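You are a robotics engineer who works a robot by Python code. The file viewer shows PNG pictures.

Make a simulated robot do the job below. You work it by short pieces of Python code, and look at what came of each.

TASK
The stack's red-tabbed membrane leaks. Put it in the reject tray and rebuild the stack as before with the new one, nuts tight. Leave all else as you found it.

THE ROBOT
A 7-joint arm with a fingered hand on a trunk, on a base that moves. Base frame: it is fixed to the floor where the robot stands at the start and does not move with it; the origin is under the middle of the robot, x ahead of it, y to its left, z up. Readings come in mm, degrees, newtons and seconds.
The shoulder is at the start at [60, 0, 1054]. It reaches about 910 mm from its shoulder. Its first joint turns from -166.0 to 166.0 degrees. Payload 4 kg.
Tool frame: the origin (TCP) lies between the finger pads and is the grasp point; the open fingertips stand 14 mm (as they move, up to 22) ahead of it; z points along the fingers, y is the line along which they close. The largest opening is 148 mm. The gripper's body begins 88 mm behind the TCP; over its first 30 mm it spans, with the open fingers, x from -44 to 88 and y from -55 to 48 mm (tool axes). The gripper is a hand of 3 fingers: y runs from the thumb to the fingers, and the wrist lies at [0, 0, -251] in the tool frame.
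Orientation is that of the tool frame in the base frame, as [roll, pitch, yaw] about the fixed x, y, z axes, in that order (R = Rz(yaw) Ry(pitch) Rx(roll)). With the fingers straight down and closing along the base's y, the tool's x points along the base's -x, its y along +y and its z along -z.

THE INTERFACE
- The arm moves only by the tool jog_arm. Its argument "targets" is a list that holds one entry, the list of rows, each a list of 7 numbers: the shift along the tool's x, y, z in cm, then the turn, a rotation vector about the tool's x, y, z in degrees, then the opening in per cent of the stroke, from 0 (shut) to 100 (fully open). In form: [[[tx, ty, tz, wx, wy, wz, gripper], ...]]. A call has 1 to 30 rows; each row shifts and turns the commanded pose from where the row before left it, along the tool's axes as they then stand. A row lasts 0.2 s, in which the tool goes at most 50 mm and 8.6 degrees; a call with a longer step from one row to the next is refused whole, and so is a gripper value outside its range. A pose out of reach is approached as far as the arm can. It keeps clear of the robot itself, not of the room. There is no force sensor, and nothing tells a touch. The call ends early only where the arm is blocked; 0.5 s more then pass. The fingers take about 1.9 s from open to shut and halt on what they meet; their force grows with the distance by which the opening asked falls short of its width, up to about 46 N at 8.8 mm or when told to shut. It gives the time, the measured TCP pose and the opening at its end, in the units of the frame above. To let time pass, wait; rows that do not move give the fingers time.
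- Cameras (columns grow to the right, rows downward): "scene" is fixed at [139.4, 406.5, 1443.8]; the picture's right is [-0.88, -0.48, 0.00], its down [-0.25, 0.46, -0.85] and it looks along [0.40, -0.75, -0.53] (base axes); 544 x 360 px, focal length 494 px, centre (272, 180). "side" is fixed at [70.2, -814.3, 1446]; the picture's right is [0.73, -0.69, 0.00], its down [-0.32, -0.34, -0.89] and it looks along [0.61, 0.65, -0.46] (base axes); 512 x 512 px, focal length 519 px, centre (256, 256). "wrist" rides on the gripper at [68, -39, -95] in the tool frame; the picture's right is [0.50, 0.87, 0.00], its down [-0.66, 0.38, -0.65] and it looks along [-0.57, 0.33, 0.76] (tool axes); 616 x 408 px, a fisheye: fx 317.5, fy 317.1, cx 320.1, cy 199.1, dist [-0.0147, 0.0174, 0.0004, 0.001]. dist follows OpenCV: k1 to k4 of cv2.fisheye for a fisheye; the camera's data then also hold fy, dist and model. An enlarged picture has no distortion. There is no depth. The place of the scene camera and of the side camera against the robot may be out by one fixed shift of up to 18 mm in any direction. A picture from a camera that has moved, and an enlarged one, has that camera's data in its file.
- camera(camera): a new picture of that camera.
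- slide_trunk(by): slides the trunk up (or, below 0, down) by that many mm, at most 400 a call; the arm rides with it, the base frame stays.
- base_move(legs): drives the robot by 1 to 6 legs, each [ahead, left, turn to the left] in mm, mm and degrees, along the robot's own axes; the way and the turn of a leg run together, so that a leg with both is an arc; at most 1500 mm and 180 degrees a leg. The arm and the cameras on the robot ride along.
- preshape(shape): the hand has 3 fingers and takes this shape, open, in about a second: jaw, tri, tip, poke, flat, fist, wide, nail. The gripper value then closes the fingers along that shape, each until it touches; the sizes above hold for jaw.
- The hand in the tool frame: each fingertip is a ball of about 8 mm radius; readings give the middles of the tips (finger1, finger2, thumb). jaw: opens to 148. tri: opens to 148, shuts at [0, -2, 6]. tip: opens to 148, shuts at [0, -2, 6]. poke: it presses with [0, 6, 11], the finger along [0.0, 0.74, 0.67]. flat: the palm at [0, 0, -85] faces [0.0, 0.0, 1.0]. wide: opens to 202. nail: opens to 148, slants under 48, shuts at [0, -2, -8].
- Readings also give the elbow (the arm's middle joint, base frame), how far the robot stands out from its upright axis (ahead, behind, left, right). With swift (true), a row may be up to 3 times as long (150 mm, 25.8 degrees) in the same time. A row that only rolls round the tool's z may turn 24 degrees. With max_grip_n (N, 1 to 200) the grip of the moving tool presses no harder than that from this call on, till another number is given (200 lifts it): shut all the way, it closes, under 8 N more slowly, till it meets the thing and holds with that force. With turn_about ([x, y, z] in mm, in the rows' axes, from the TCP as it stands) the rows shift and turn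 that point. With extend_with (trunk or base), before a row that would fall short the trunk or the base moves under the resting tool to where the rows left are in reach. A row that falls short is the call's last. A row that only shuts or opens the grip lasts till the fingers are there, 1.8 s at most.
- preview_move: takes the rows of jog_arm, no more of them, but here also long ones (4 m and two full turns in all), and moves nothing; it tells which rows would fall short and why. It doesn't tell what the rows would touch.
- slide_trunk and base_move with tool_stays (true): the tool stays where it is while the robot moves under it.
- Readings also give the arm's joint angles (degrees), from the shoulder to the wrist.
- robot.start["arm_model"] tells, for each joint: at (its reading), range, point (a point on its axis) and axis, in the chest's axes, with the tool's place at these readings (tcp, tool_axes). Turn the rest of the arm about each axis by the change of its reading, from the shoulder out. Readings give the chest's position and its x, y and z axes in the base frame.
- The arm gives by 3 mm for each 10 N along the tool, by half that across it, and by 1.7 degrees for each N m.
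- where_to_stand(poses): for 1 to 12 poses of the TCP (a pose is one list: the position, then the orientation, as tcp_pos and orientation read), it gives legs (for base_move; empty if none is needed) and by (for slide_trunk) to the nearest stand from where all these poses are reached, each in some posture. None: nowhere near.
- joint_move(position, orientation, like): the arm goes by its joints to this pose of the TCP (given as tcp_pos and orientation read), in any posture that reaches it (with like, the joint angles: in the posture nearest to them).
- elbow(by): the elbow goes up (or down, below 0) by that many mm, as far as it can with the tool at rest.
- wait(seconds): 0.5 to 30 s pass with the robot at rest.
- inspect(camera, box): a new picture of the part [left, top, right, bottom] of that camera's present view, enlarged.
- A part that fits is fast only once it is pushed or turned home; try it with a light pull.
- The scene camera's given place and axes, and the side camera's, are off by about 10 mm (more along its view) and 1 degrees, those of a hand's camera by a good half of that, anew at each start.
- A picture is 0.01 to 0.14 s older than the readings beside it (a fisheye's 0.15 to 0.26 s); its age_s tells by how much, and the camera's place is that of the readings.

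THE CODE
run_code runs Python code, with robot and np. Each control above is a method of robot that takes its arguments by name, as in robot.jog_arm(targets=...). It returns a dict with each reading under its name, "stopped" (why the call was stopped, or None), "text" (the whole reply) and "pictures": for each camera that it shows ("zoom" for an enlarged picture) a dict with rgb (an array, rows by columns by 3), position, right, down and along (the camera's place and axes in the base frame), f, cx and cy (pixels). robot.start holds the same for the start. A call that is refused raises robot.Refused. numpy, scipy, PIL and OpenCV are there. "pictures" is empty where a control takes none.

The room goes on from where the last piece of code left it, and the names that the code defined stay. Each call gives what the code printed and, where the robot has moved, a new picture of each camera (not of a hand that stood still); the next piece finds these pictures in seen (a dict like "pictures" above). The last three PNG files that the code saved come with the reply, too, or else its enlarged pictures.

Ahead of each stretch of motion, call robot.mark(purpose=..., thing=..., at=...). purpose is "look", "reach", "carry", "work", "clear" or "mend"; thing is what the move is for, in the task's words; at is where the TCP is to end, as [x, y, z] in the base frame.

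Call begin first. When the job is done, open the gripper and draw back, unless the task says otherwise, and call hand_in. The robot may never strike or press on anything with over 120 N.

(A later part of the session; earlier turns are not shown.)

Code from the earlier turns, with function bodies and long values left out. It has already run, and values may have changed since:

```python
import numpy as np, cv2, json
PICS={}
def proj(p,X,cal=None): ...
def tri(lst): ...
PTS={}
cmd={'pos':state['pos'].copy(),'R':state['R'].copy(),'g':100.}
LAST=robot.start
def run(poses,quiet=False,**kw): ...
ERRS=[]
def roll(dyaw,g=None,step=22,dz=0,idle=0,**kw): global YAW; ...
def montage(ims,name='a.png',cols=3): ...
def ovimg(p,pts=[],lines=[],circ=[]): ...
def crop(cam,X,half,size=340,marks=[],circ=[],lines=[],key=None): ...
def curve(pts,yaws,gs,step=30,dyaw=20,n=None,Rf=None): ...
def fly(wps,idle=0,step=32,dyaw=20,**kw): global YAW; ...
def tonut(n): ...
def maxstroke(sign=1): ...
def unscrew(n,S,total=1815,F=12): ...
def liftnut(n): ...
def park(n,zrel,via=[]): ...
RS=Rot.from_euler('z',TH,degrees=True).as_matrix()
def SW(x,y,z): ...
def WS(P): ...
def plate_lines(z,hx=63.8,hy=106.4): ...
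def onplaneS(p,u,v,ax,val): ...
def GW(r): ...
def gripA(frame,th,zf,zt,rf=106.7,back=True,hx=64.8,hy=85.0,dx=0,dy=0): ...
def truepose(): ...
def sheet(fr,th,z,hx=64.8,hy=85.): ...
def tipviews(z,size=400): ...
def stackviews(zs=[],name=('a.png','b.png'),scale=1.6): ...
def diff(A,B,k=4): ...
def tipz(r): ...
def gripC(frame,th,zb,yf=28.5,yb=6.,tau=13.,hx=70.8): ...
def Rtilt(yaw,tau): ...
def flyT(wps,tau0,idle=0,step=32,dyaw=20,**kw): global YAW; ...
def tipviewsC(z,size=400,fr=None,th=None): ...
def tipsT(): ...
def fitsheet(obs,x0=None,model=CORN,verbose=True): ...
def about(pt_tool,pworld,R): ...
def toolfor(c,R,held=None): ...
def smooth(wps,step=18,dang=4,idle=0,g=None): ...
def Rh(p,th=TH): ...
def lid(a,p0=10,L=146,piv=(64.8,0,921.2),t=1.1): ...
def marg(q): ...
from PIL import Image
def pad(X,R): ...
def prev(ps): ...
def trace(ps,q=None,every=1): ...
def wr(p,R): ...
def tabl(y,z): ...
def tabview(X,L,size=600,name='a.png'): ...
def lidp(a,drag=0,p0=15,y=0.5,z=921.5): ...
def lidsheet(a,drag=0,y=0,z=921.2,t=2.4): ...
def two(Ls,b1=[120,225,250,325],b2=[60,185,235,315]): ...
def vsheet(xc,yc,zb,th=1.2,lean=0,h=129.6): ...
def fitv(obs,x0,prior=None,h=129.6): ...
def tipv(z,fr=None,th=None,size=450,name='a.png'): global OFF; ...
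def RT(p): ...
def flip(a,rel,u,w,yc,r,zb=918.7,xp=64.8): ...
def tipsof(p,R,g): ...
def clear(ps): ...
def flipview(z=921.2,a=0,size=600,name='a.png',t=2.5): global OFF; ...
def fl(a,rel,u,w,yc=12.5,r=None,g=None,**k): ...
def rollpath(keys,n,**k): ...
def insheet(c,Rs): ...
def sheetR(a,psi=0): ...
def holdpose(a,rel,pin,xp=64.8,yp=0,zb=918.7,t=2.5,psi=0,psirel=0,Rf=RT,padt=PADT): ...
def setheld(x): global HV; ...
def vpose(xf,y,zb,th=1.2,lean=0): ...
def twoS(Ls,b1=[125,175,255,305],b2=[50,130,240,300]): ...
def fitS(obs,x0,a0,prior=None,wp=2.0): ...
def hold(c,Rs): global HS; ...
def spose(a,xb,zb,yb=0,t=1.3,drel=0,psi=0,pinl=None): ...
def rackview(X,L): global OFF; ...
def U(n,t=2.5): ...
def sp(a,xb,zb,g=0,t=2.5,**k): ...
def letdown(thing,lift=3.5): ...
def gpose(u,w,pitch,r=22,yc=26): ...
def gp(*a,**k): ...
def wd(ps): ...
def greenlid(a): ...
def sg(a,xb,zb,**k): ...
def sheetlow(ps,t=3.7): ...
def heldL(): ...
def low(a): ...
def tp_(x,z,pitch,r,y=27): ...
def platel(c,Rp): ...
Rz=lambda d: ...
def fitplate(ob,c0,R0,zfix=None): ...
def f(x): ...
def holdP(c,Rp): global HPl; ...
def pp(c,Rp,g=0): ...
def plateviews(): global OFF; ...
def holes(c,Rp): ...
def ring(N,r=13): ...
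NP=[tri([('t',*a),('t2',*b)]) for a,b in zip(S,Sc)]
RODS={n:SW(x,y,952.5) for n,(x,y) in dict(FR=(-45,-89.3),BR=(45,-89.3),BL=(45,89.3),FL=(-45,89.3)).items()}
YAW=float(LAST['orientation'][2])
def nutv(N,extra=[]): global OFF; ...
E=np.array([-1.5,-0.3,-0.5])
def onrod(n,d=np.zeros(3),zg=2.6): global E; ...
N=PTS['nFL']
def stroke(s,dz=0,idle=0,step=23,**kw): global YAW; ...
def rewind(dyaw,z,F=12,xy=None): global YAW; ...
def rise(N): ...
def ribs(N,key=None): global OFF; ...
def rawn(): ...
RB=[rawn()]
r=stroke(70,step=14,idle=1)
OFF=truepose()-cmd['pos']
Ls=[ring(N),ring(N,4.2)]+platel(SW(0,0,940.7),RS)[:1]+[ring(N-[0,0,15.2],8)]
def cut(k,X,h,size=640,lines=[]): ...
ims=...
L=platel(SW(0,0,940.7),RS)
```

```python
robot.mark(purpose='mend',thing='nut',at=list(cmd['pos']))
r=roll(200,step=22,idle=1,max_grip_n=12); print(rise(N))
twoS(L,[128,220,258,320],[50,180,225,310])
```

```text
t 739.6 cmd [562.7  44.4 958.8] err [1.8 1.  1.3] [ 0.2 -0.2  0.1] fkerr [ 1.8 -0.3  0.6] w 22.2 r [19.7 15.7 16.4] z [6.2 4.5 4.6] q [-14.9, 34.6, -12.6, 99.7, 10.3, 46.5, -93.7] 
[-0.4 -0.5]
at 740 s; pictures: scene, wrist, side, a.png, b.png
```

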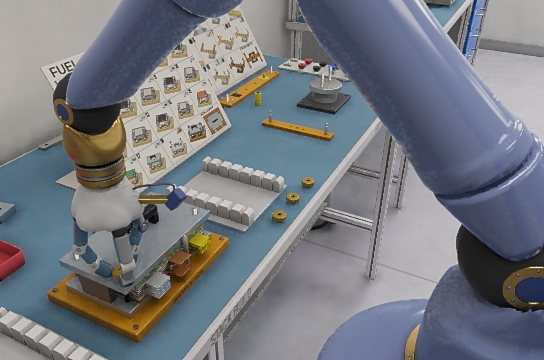

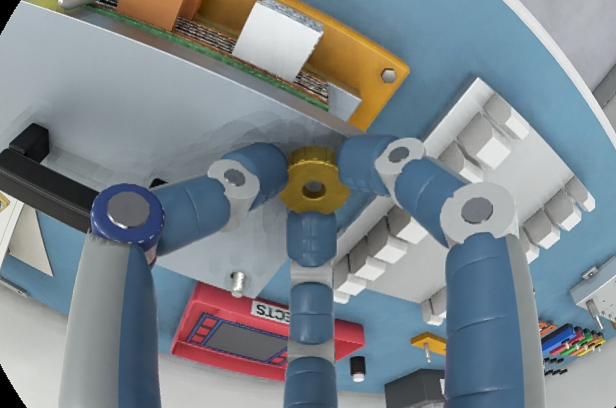

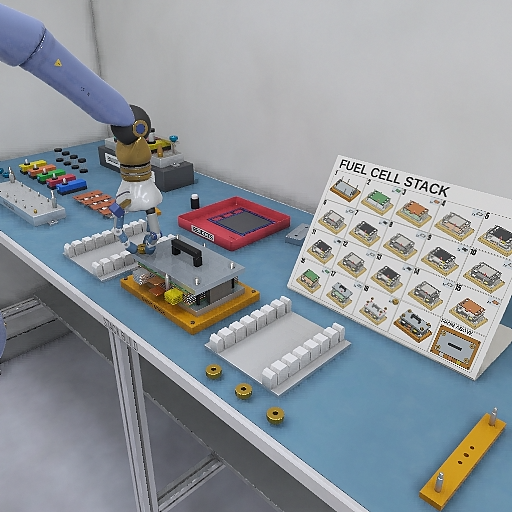

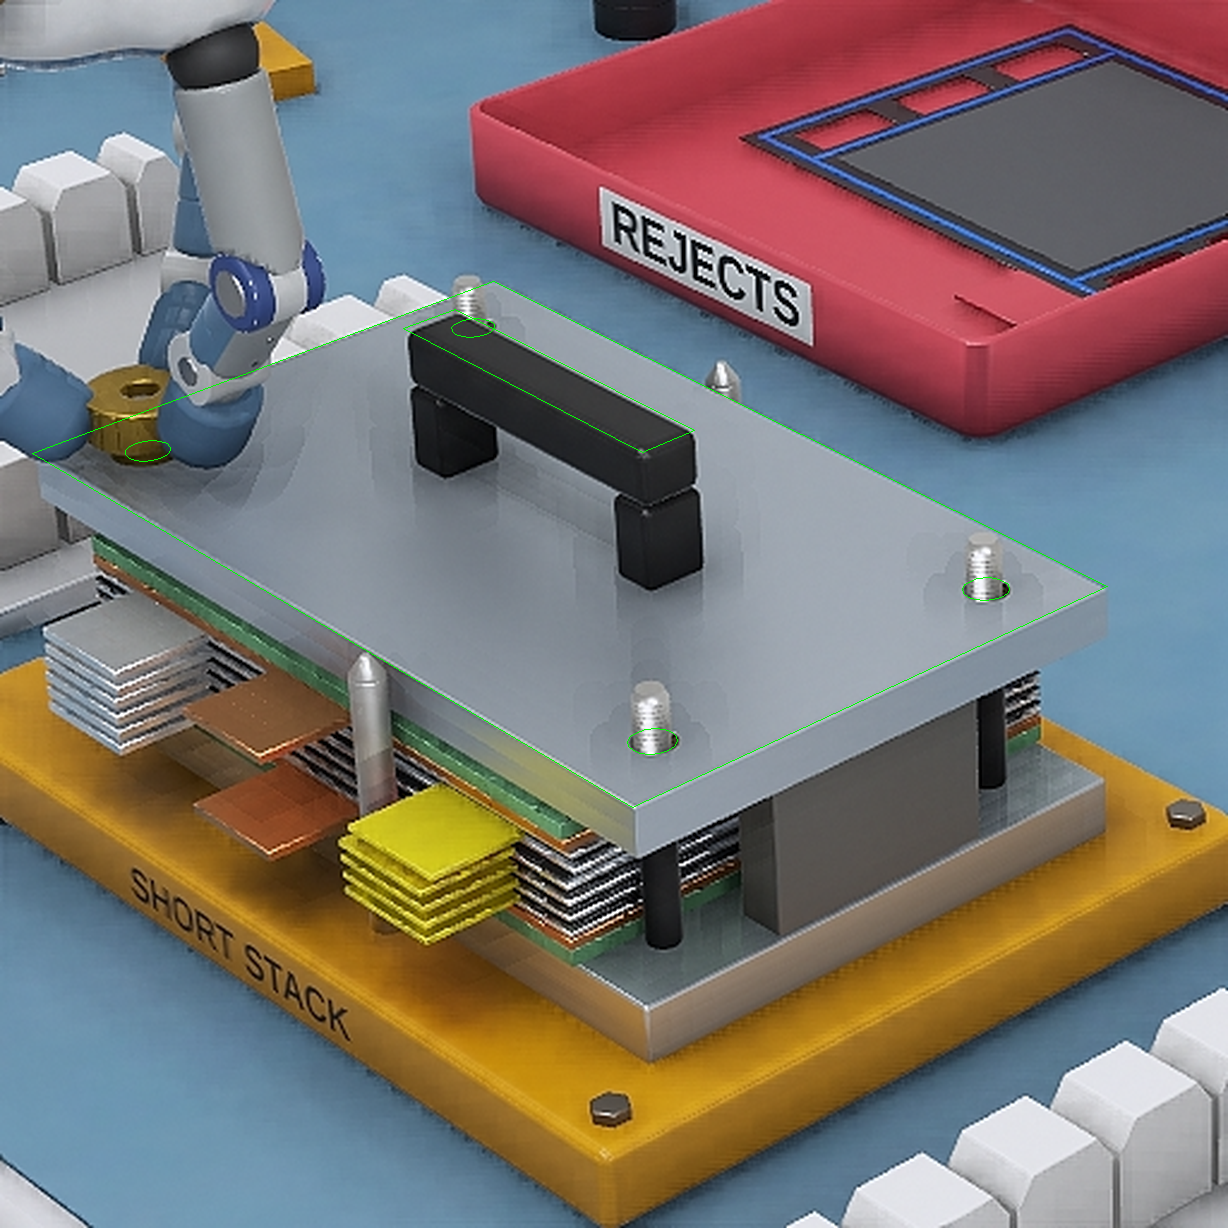

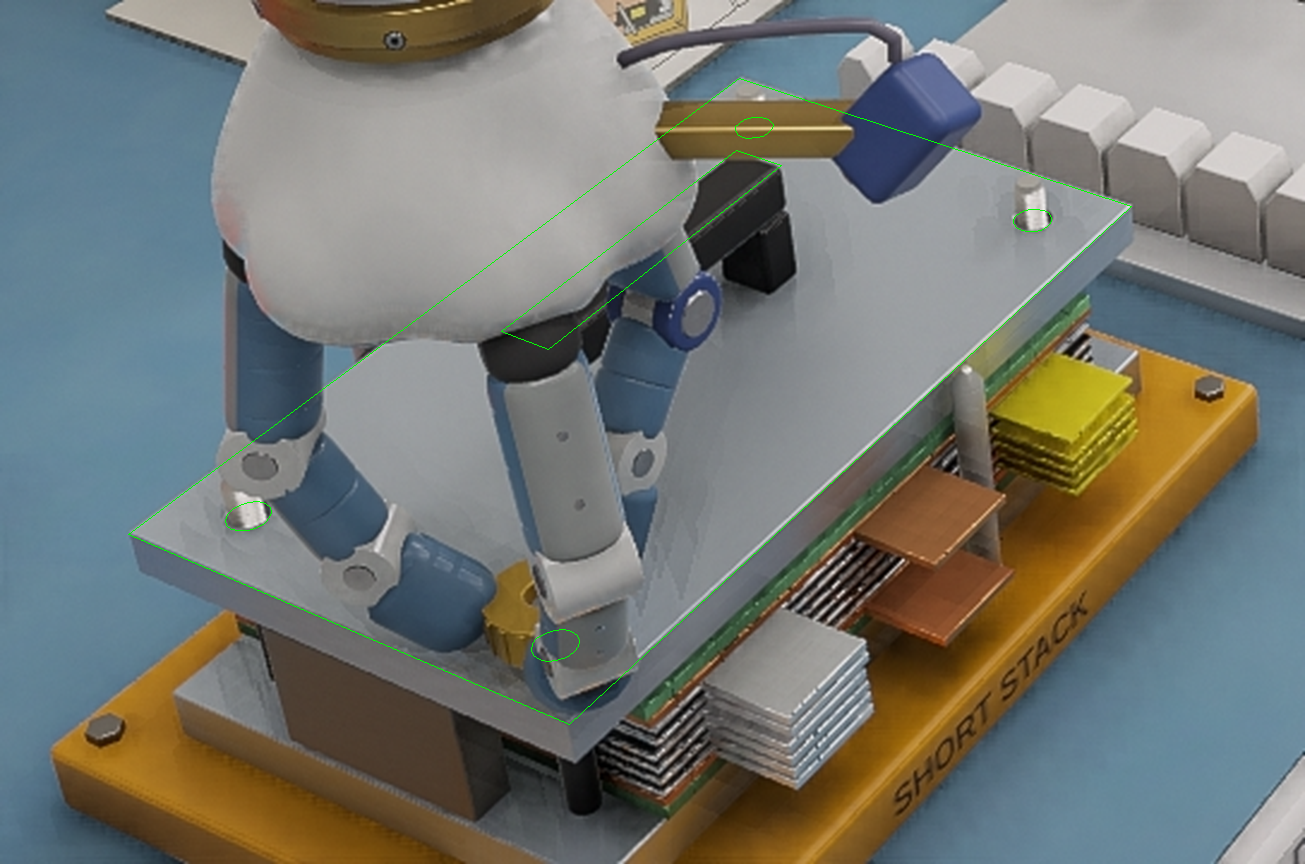

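```python
print(YAW)
def flyplan(wps,step,dyaw): return curve([cmd['pos']]+[w[0] for w in wps],[YAW]+[w[1] for w in wps],[cmd['g']]+[w[2] for w in wps],step,dyaw)
def letgo():
    p0=cmd['pos'].copy(); robot.mark(purpose='clear',thing='nut',at=list(p0+[0,0,30])); run([(p0,cmd['R'],GW(25))],quiet=True)
def fetch(N,yp,via):
    global E
    E=np.array([-1.8,0.0,-1.0]); p0=cmd['pos'].copy(); g=GW(26); y0=YAW
    robot.mark(purpose='reach',thing='nut',at=list(N+[0,0,3.2]))
    wps=[(p0+[0,0,26],y0,g)]+[(np.array(v,float),y0+(yp-y0)*f,g) for v,f in via]+[(N-E+[2,6,55],y0+(yp-y0)*0.95,g),(N-E+[0,0,24],yp,g),(N-E+[0,0,3.4],yp,g)]
    dy=8 if abs(yp-y0)<90 else 18
    ps=flyplan(wps,30,dy); t=prev(ps); print(len(ps),t[:200])
    if 'fall short' in t: return False
    fly(wps,idle=2,step=30,dyaw=dy); nutv(N); print(OFF,truepose()-N); return True
letgo()
fetch(NP[1],195,[((535,-10,998),0.15),((495,-190,985),0.7)])
```

```text
181
16 every row is in reach
fingertips at the last pose, as now bent (base frame): [[456.0, -278.0, 872.0], [496.0, -268.0, 873.0], [486.0, -308.0, 872.0]]
t 745.1 cmd [ 480.9 -284.1  879.2] err [-1.7 -0.1 -0.6] [ 0.1 -0.1  0. ] fkerr [-2.7  1.5 -1.1] w 35.9 r [25.7 23.1 25.9] z [6.2 6.5 5.4] q [27.4, 44.4, -11.3, 99.5, 13.4, 37.5, -151.2] 
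[-2.1   1.11 -0.85] [-0.3   1.11  3.55]
at 745 s; pictures: scene, wrist, side, a.png
```

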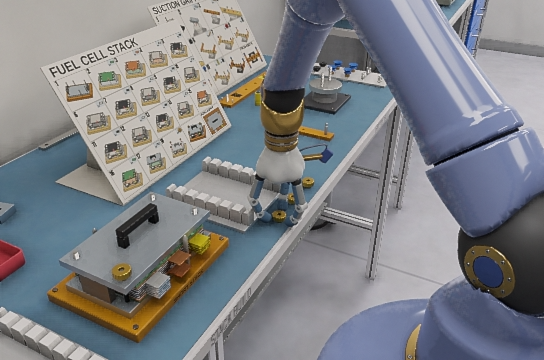

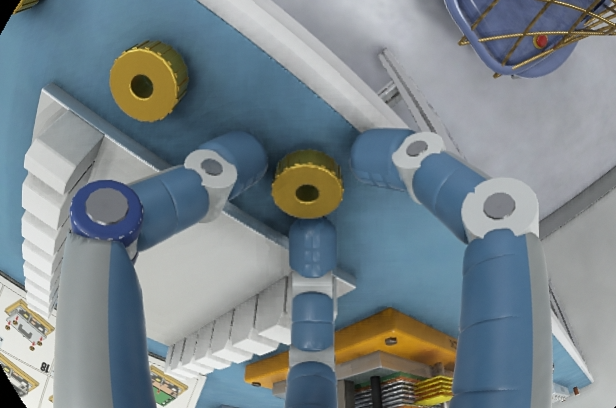

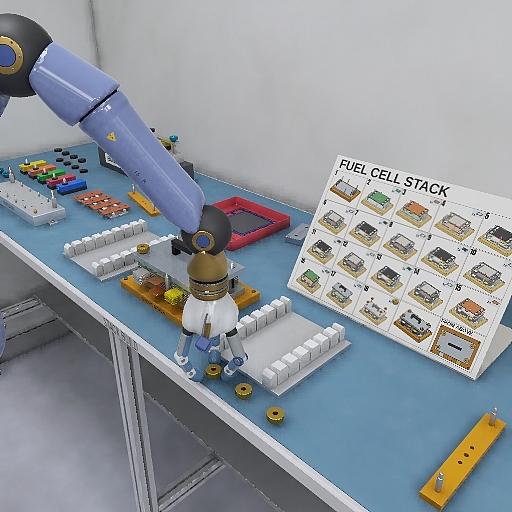

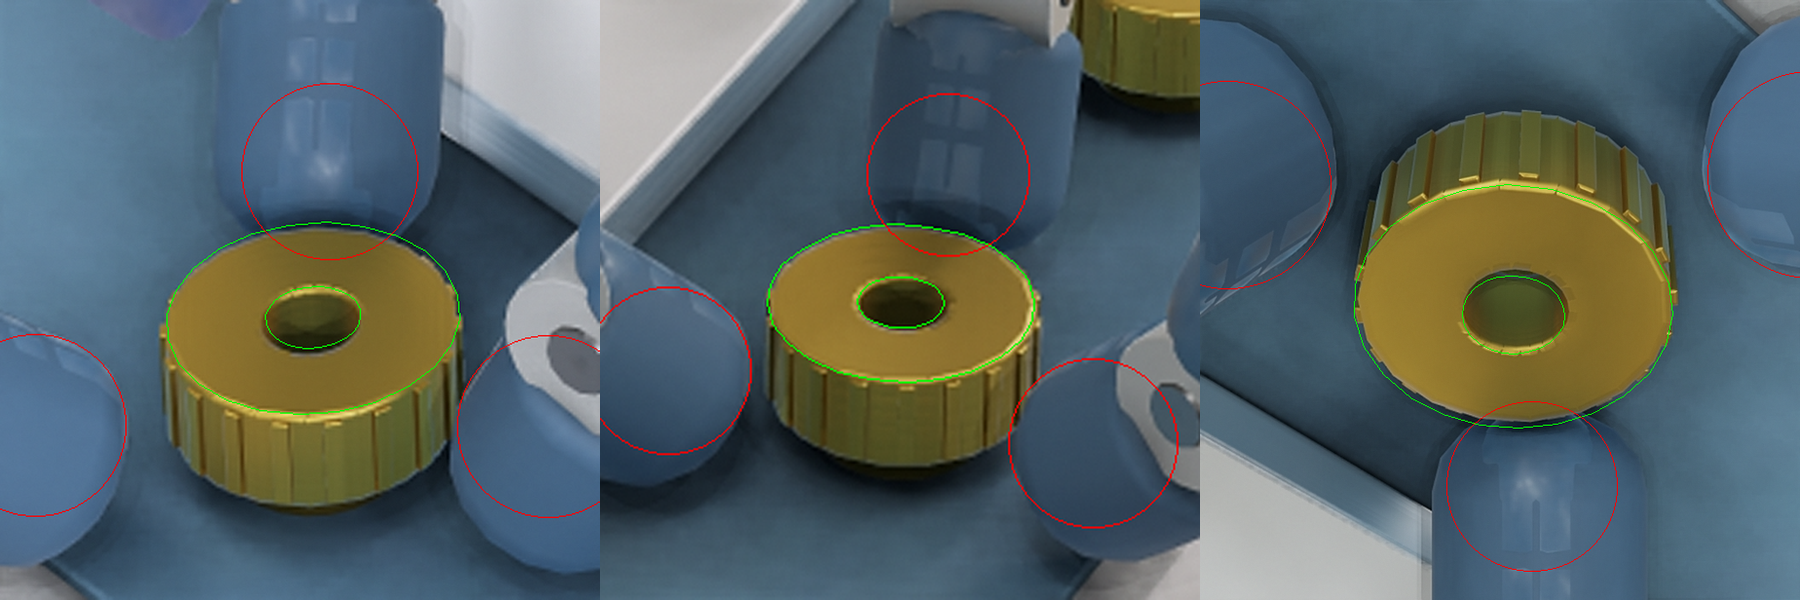

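```python
def carry(n,y0,via):
    global E
    zt=truepose()[2]-874.8; dz=min(0,2.9-zt)
    run([(cmd['pos']+[0,0,dz],cmd['R'],cmd['g'])]*(dz<-0.4)+[(cmd['pos']+[0,0,dz*(dz<-0.4)],cmd['R'],0)],max_grip_n=12); print(LAST['fingertips'])
    R_=RODS[n]; E=np.array([-0.9,-0.2,-0.3]); H=R_+[0,0,22]; p0=cmd['pos'].copy(); yp=YAW
    robot.mark(purpose='carry',thing='nut',at=list(R_+[0,0,11]))
    wps=[(p0+[0,0,30],yp+1,0)]+[(np.array(v,float),yp+(y0-yp)*f,0) for v,f in via]+[(H-E,y0,0)]
    ps=flyplan(wps,24,8); t=prev(ps); print(len(ps),t[:200])
    if 'fall short' in t: return False
    r=fly(wps,idle=3,step=24,dyaw=8); print(r['fingertips'],r['text'].split('joints allow')[-1][:50])
    Nn=truepose()-[0,0,2.6]; nutv(Nn,[ring(R_,2.8)]); print(OFF,np.round(Nn-R_,1)); return True
carry('BR',235,[((540,-245,965),0.35),((632,-160,988),0.85)])
```

```text
Traceback (most recent call last):
  File "code218", line 12, in <module>
    carry('BR',235,[((540,-245,965),0.35),((632,-160,988),0.85)])
    ~~~~~^^^^^^^^^^^^^^^^^^^^^^^^^^^^^^^^^^^^^^^^^^^^^^^^^^^^^^^^
  File "code218", line 4, in carry
    run([(cmd['pos']+[0,0,dz],cmd['R'],cmd['g'])]*(dz<-0.4)+[(cmd['pos']+[0,0,dz*(dz<-0.4)],cmd['R'],0)],max_grip_n=12); print(LAST['fingertips'])
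        ~~~~~~~~~~~~~~~~~~~~~~~~~~~~~~~~~~~~~~~~~^^~~~~~~~~
TypeError: can't multiply sequence by non-int of type 'numpy.bool'
at 745 s; pictures: none, as the robot has not moved
```

```python
def carry(n,y0,via):
    global E
    dz=float(min(0,2.9-(truepose()[2]-874.8))); dz=dz if dz<-0.4 else 0; p=cmd['pos']+[0,0,dz]
    run(([(p,cmd['R'],cmd['g'])] if dz else [])+[(p,cmd['R'],0)],max_grip_n=12); print(LAST['fingertips'])
    R_=RODS[n]; E=np.array([-0.9,-0.2,-0.3]); H=R_+[0,0,22]; p0=cmd['pos'].copy(); yp=YAW
    robot.mark(purpose='carry',thing='nut',at=list(R_+[0,0,11]))
    wps=[(p0+[0,0,30],yp+1,0)]+[(np.array(v,float),yp+(y0-yp)*f,0) for v,f in via]+[(H-E,y0,0)]
    ps=flyplan(wps,24,8); t=prev(ps); print(len(ps),t[:200])
    if 'fall short' in t: return False
    r=fly(wps,idle=3,step=24,dyaw=8); print(r['fingertips'],r['text'].split('joints allow')[-1][:50])
    Nn=truepose()-[0,0,2.6]; nutv(Nn,[ring(R_,2.8)]); print(OFF,np.round(Nn-R_,1)); return True
carry('BR',235,[((540,-245,965),0.35),((632,-160,988),0.85)])
```

```text
t 746.4 cmd [ 480.9 -284.1  878.5] err [-1.4 -0.2  0.1] [ 0.1  0.  -0.1] fkerr [-2.2  1.  -0.7] w 21.1 r [18.7 16.  18.4] z [6.5 5.9 5.8] q [27.2, 44.5, -11.5, 99.4, 13.3, 37.5, -151.0] 
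[[16.6, 8.6, 6.5], [-13.4, 8.8, 5.9], [-0.1, -18.4, 5.8]]
14 every row is in reach
fingertips at the last pose, as now bent (base frame): [[638.0, -142.0, 968.0], [656.0, -117.0, 968.0], [670.0, -144.0, 968.0]]
t 749.8 cmd [ 656.1 -132.7  974.8] err [-0.2 -0.4 -0. ] [ 0.4 -0.   0. ] fkerr [-1.6 -0.7  0.3] w 22.3 r [18.7 16.4 19.3] z [5.2 5.1 5.4] q [11.8, 49.1, -2.6, 68.2, 2.6, 62.9, -159.6] 
[[16.0, 9.7, 5.2], [-14.1, 8.3, 5.1], [-0.4, -19.3, 5.4]]  a turn about the tool's z of: [360.0, -30.0]
trun
[-1.1  -0.75 -0.07] [-0.2 -0.6 19.6]
at 750 s; pictures: scene, wrist, side, a.png
```

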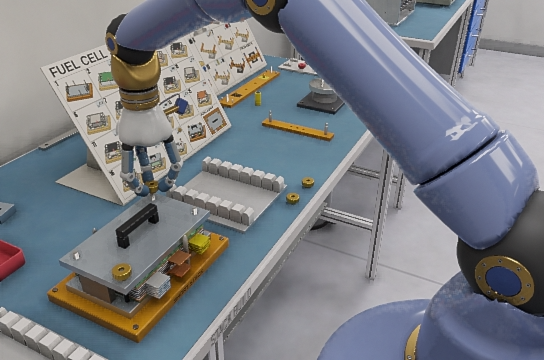

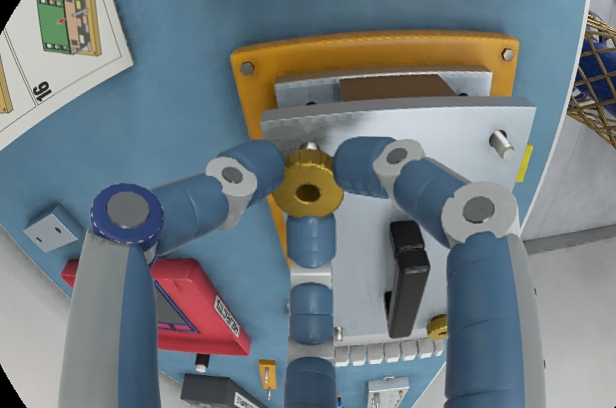

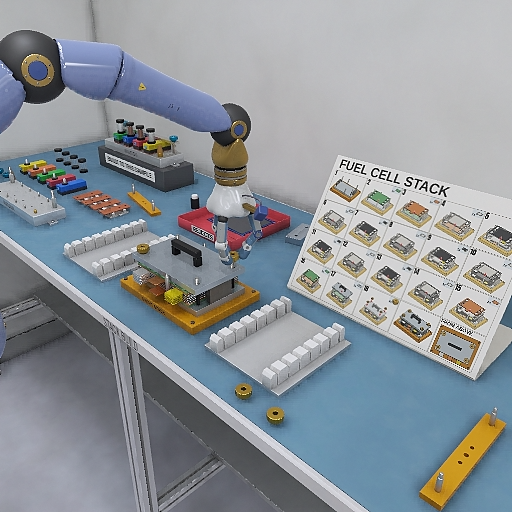

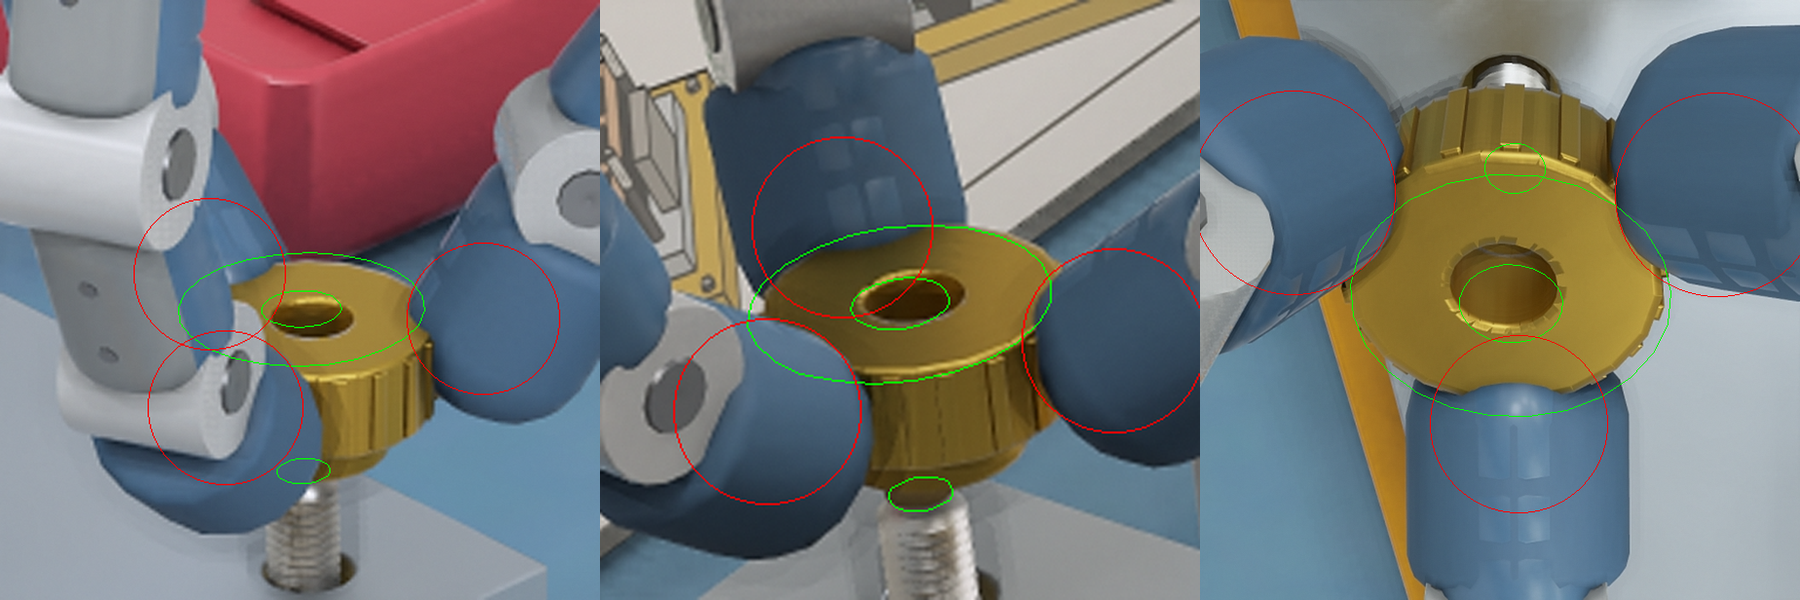

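```python
def frommont(k,X,x,y,size=600):
    p=PICS[k]; H,W=p['rgb'].shape[:2]; h=min(H,W)/2; u,v=proj(p,X)[0]; u=np.clip(u,h,W-h); v=np.clip(v,h,H-h)
    return (k,int(u-h)+x*2*h/size,int(v-h)+y*2*h/size)
def nutoff(s,c):
    tp=truepose(); Nn=tp-[0,0,2.6]; X=tri([frommont('ns',Nn,*s),frommont('nc',Nn,c[0]-600,c[1])]); print('nut - tcp',np.round(X-tp,1)); return X-tp
d=nutoff((311,316),(913,295))
ok=onrod('BR',np.array([d[0],d[1],0]),zg=-d[2]); print(ok)
N=PTS['nBR']; nutv(N+[0,0,5]); print(rise(N))
```

```text
nut - tcp [-0.1 -1.7 -2.7]
t 751.1 cmd [ 656.3 -130.5  967.3] err [-0.1 -2.3 -0.2] [ 0.4 -0.   0. ] fkerr [-1.1 -0.7  0.7] w 22.3 r [18.7 16.4 19.3] z [5.2 5.1 5.4] q [11.6, 49.7, -2.5, 68.4, 2.5, 62.1, -159.4] 
e [ 0.5 -0.8 -0.1] [[16.0, 9.7, 5.2], [-14.1, 8.3, 5.1], [-0.4, -19.3, 5.4]]
t 752.4 cmd [ 656.3 -130.5  962.6] err [-0.2 -0.1  2.4] [ 0.3 -0.1  0. ] fkerr [-2.  -0.8  1.7] w 22.0 r [18.7 16.2 17.4] z [5.2 6.6 6.6] q [11.7, 49.8, -2.4, 68.9, 2.5, 61.4, -159.4] 
e [-0.  -0.4  1.8] [[16.0, 9.7, 5.2], [-14.0, 8.1, 6.6], [-0.3, -17.4, 6.6]]
True
[4.2 4.5]
at 752 s; pictures: scene, wrist, side, a.png
```

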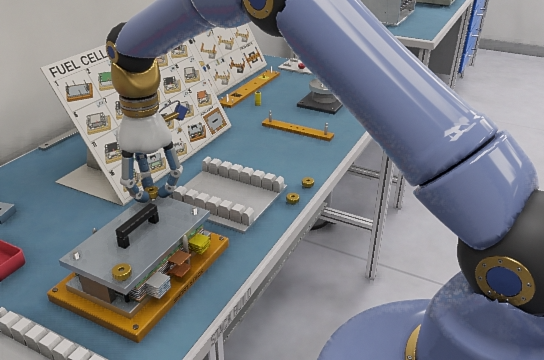

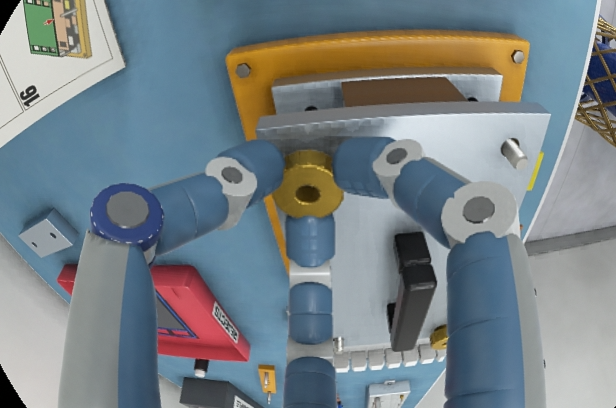

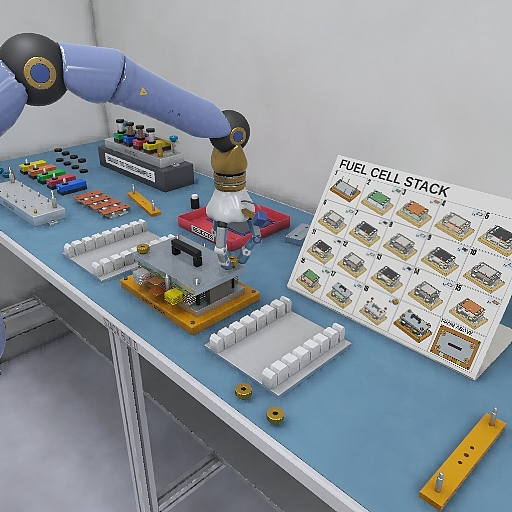

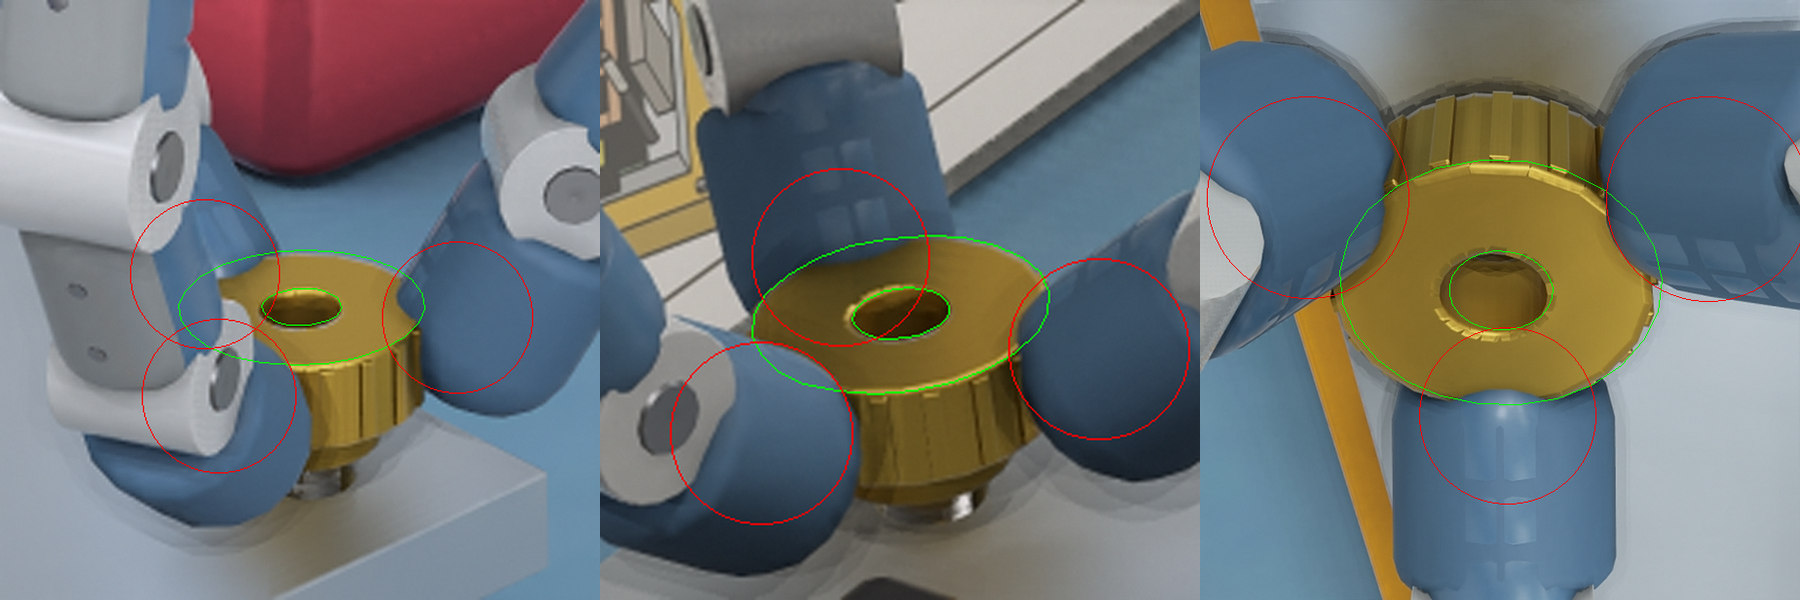

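```python
def screwdown(n,S=315,last=185,back=295):
    N=PTS['n'+n]; R_=RODS[n]; robot.mark(purpose='work',thing='nut',at=list(N+[0,0,2.6])); h0=np.nanmean(rise(N)); done=0; es=[]
    for k in range(5):
        if k:
            e=np.mean(es,axis=0); rewind(S if k<4 else back,955.9+5-done/288+2.2-e[2]*0.5,xy=R_[:2]-np.clip(e[:2],-1.2,1.2)*0.7)
        s=S if k<4 else last; stroke(s,quiet=True); done+=s; h=rise(N); es.append(truepose()-cmd['pos'])
        print(done,h,'expected',round(h0-done/288,1),np.round(es[-1],1),np.round(ERRS[-1][3:],1),LAST['joint angles'][6],LAST['gripper_width'])
        if np.nanmin(h)>h0-done/288+0.7: print('not sinking'); return False
    return True
ok=screwdown('BR')
twoS(L,[128,220,258,320],[50,180,225,310])
```

```text
315 [3.3 1.8] expected 3.3 [-2.3 -1.7 -0.3] [ 0.1 -0.1 -0.2] 128.5 22.7
630 [2.1 1.8] expected 2.2 [-1.  -1.3 -1.5] [ 0.2  0.1 -0.4] 128.4 22.2
945 [1.1 1. ] expected 1.1 [-1.2 -1.4 -2.1] [ 0.3  0.1 -0.3] 128.3 21.8
1260 [ 0.  -1.7] expected -0.0 [-1.6 -0.7 -2.4] [ 0.3  0.2 -0.1] 128.2 21.9
1445 [-0.7 -0.4] expected -0.7 [ 0.9  0.3 -0.7] [ 0.3  0.1 -0.1] 25.0 22.2
at 789 s; pictures: scene, wrist, side, a.png, b.png
```

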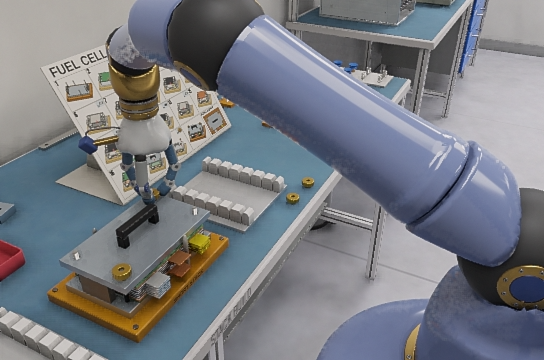

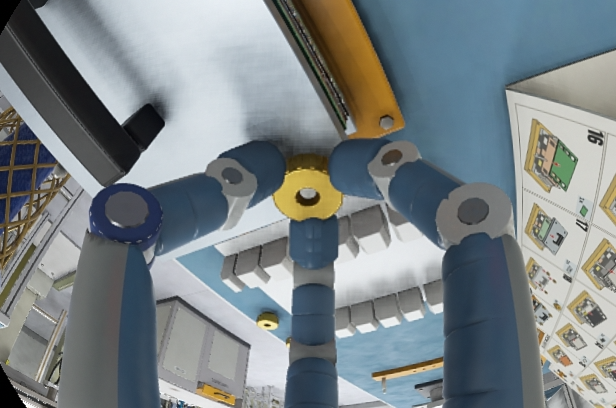

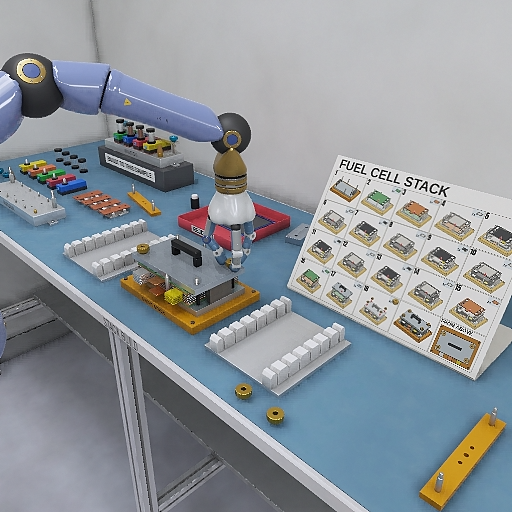

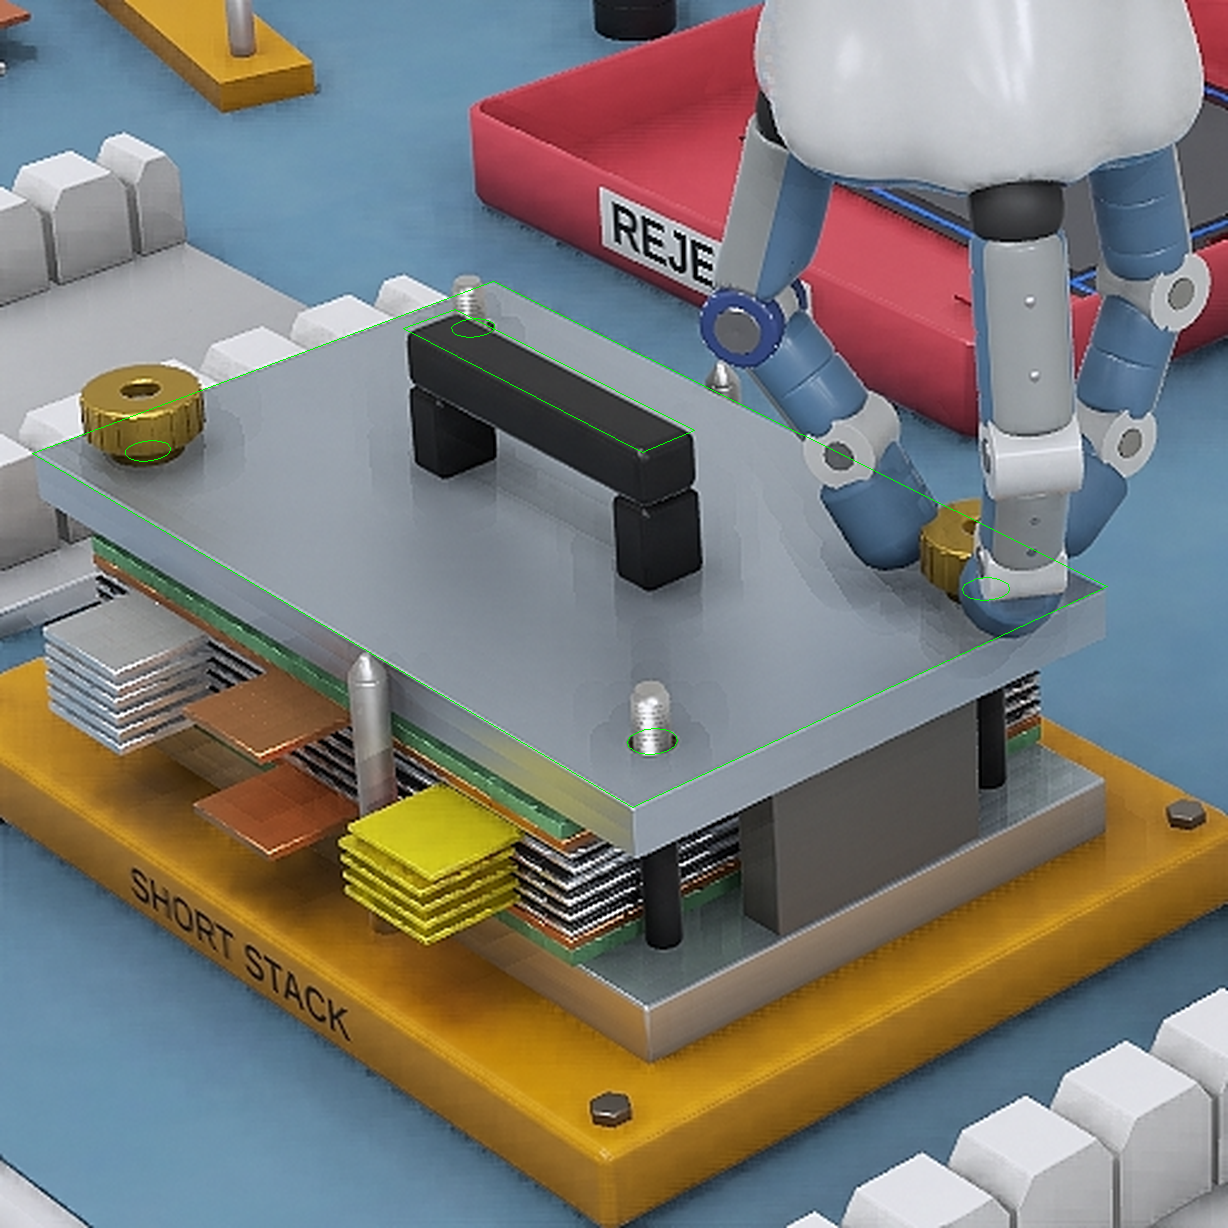

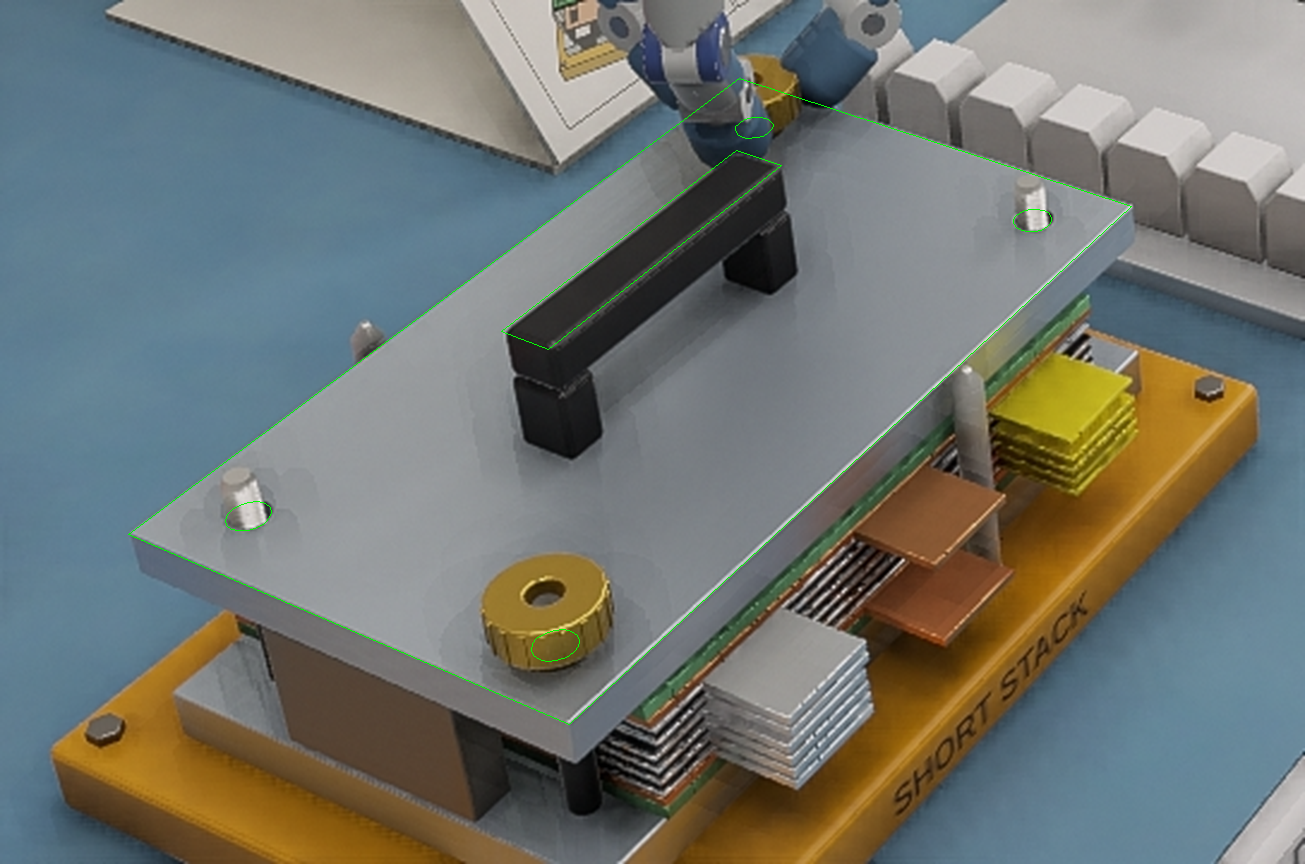

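```python
RB=[rawn()]
r=stroke(50,step=13,idle=1,max_grip_n=16); RB.append(rawn()); print(rise(N),r['fingertips'])
Image.fromarray(np.vstack(RB)).save('c.png')
twoS(L,[128,220,258,320],[50,180,225,310])
```

```text
t 790.2 cmd [ 656.  -132.1  959.5] err [-0.5 -0.8 -1.2] [ 0.1  0.2 -0.3] fkerr [ 1.  -0.9 -0.4] w 22.3 r [16.1 17.9 18.9] z [4.4 6.1 5. ] q [-13.7, 62.1, -54.1, 68.5, 48.8, 72.1, 71.7] 
[-0.9 -0.5] [[13.9, 8.1, 4.4], [-15.1, 9.6, 6.1], [-0.5, -18.9, 5.0]]
at 790 s; pictures: scene, wrist, side, c.png, a.png, b.png
```

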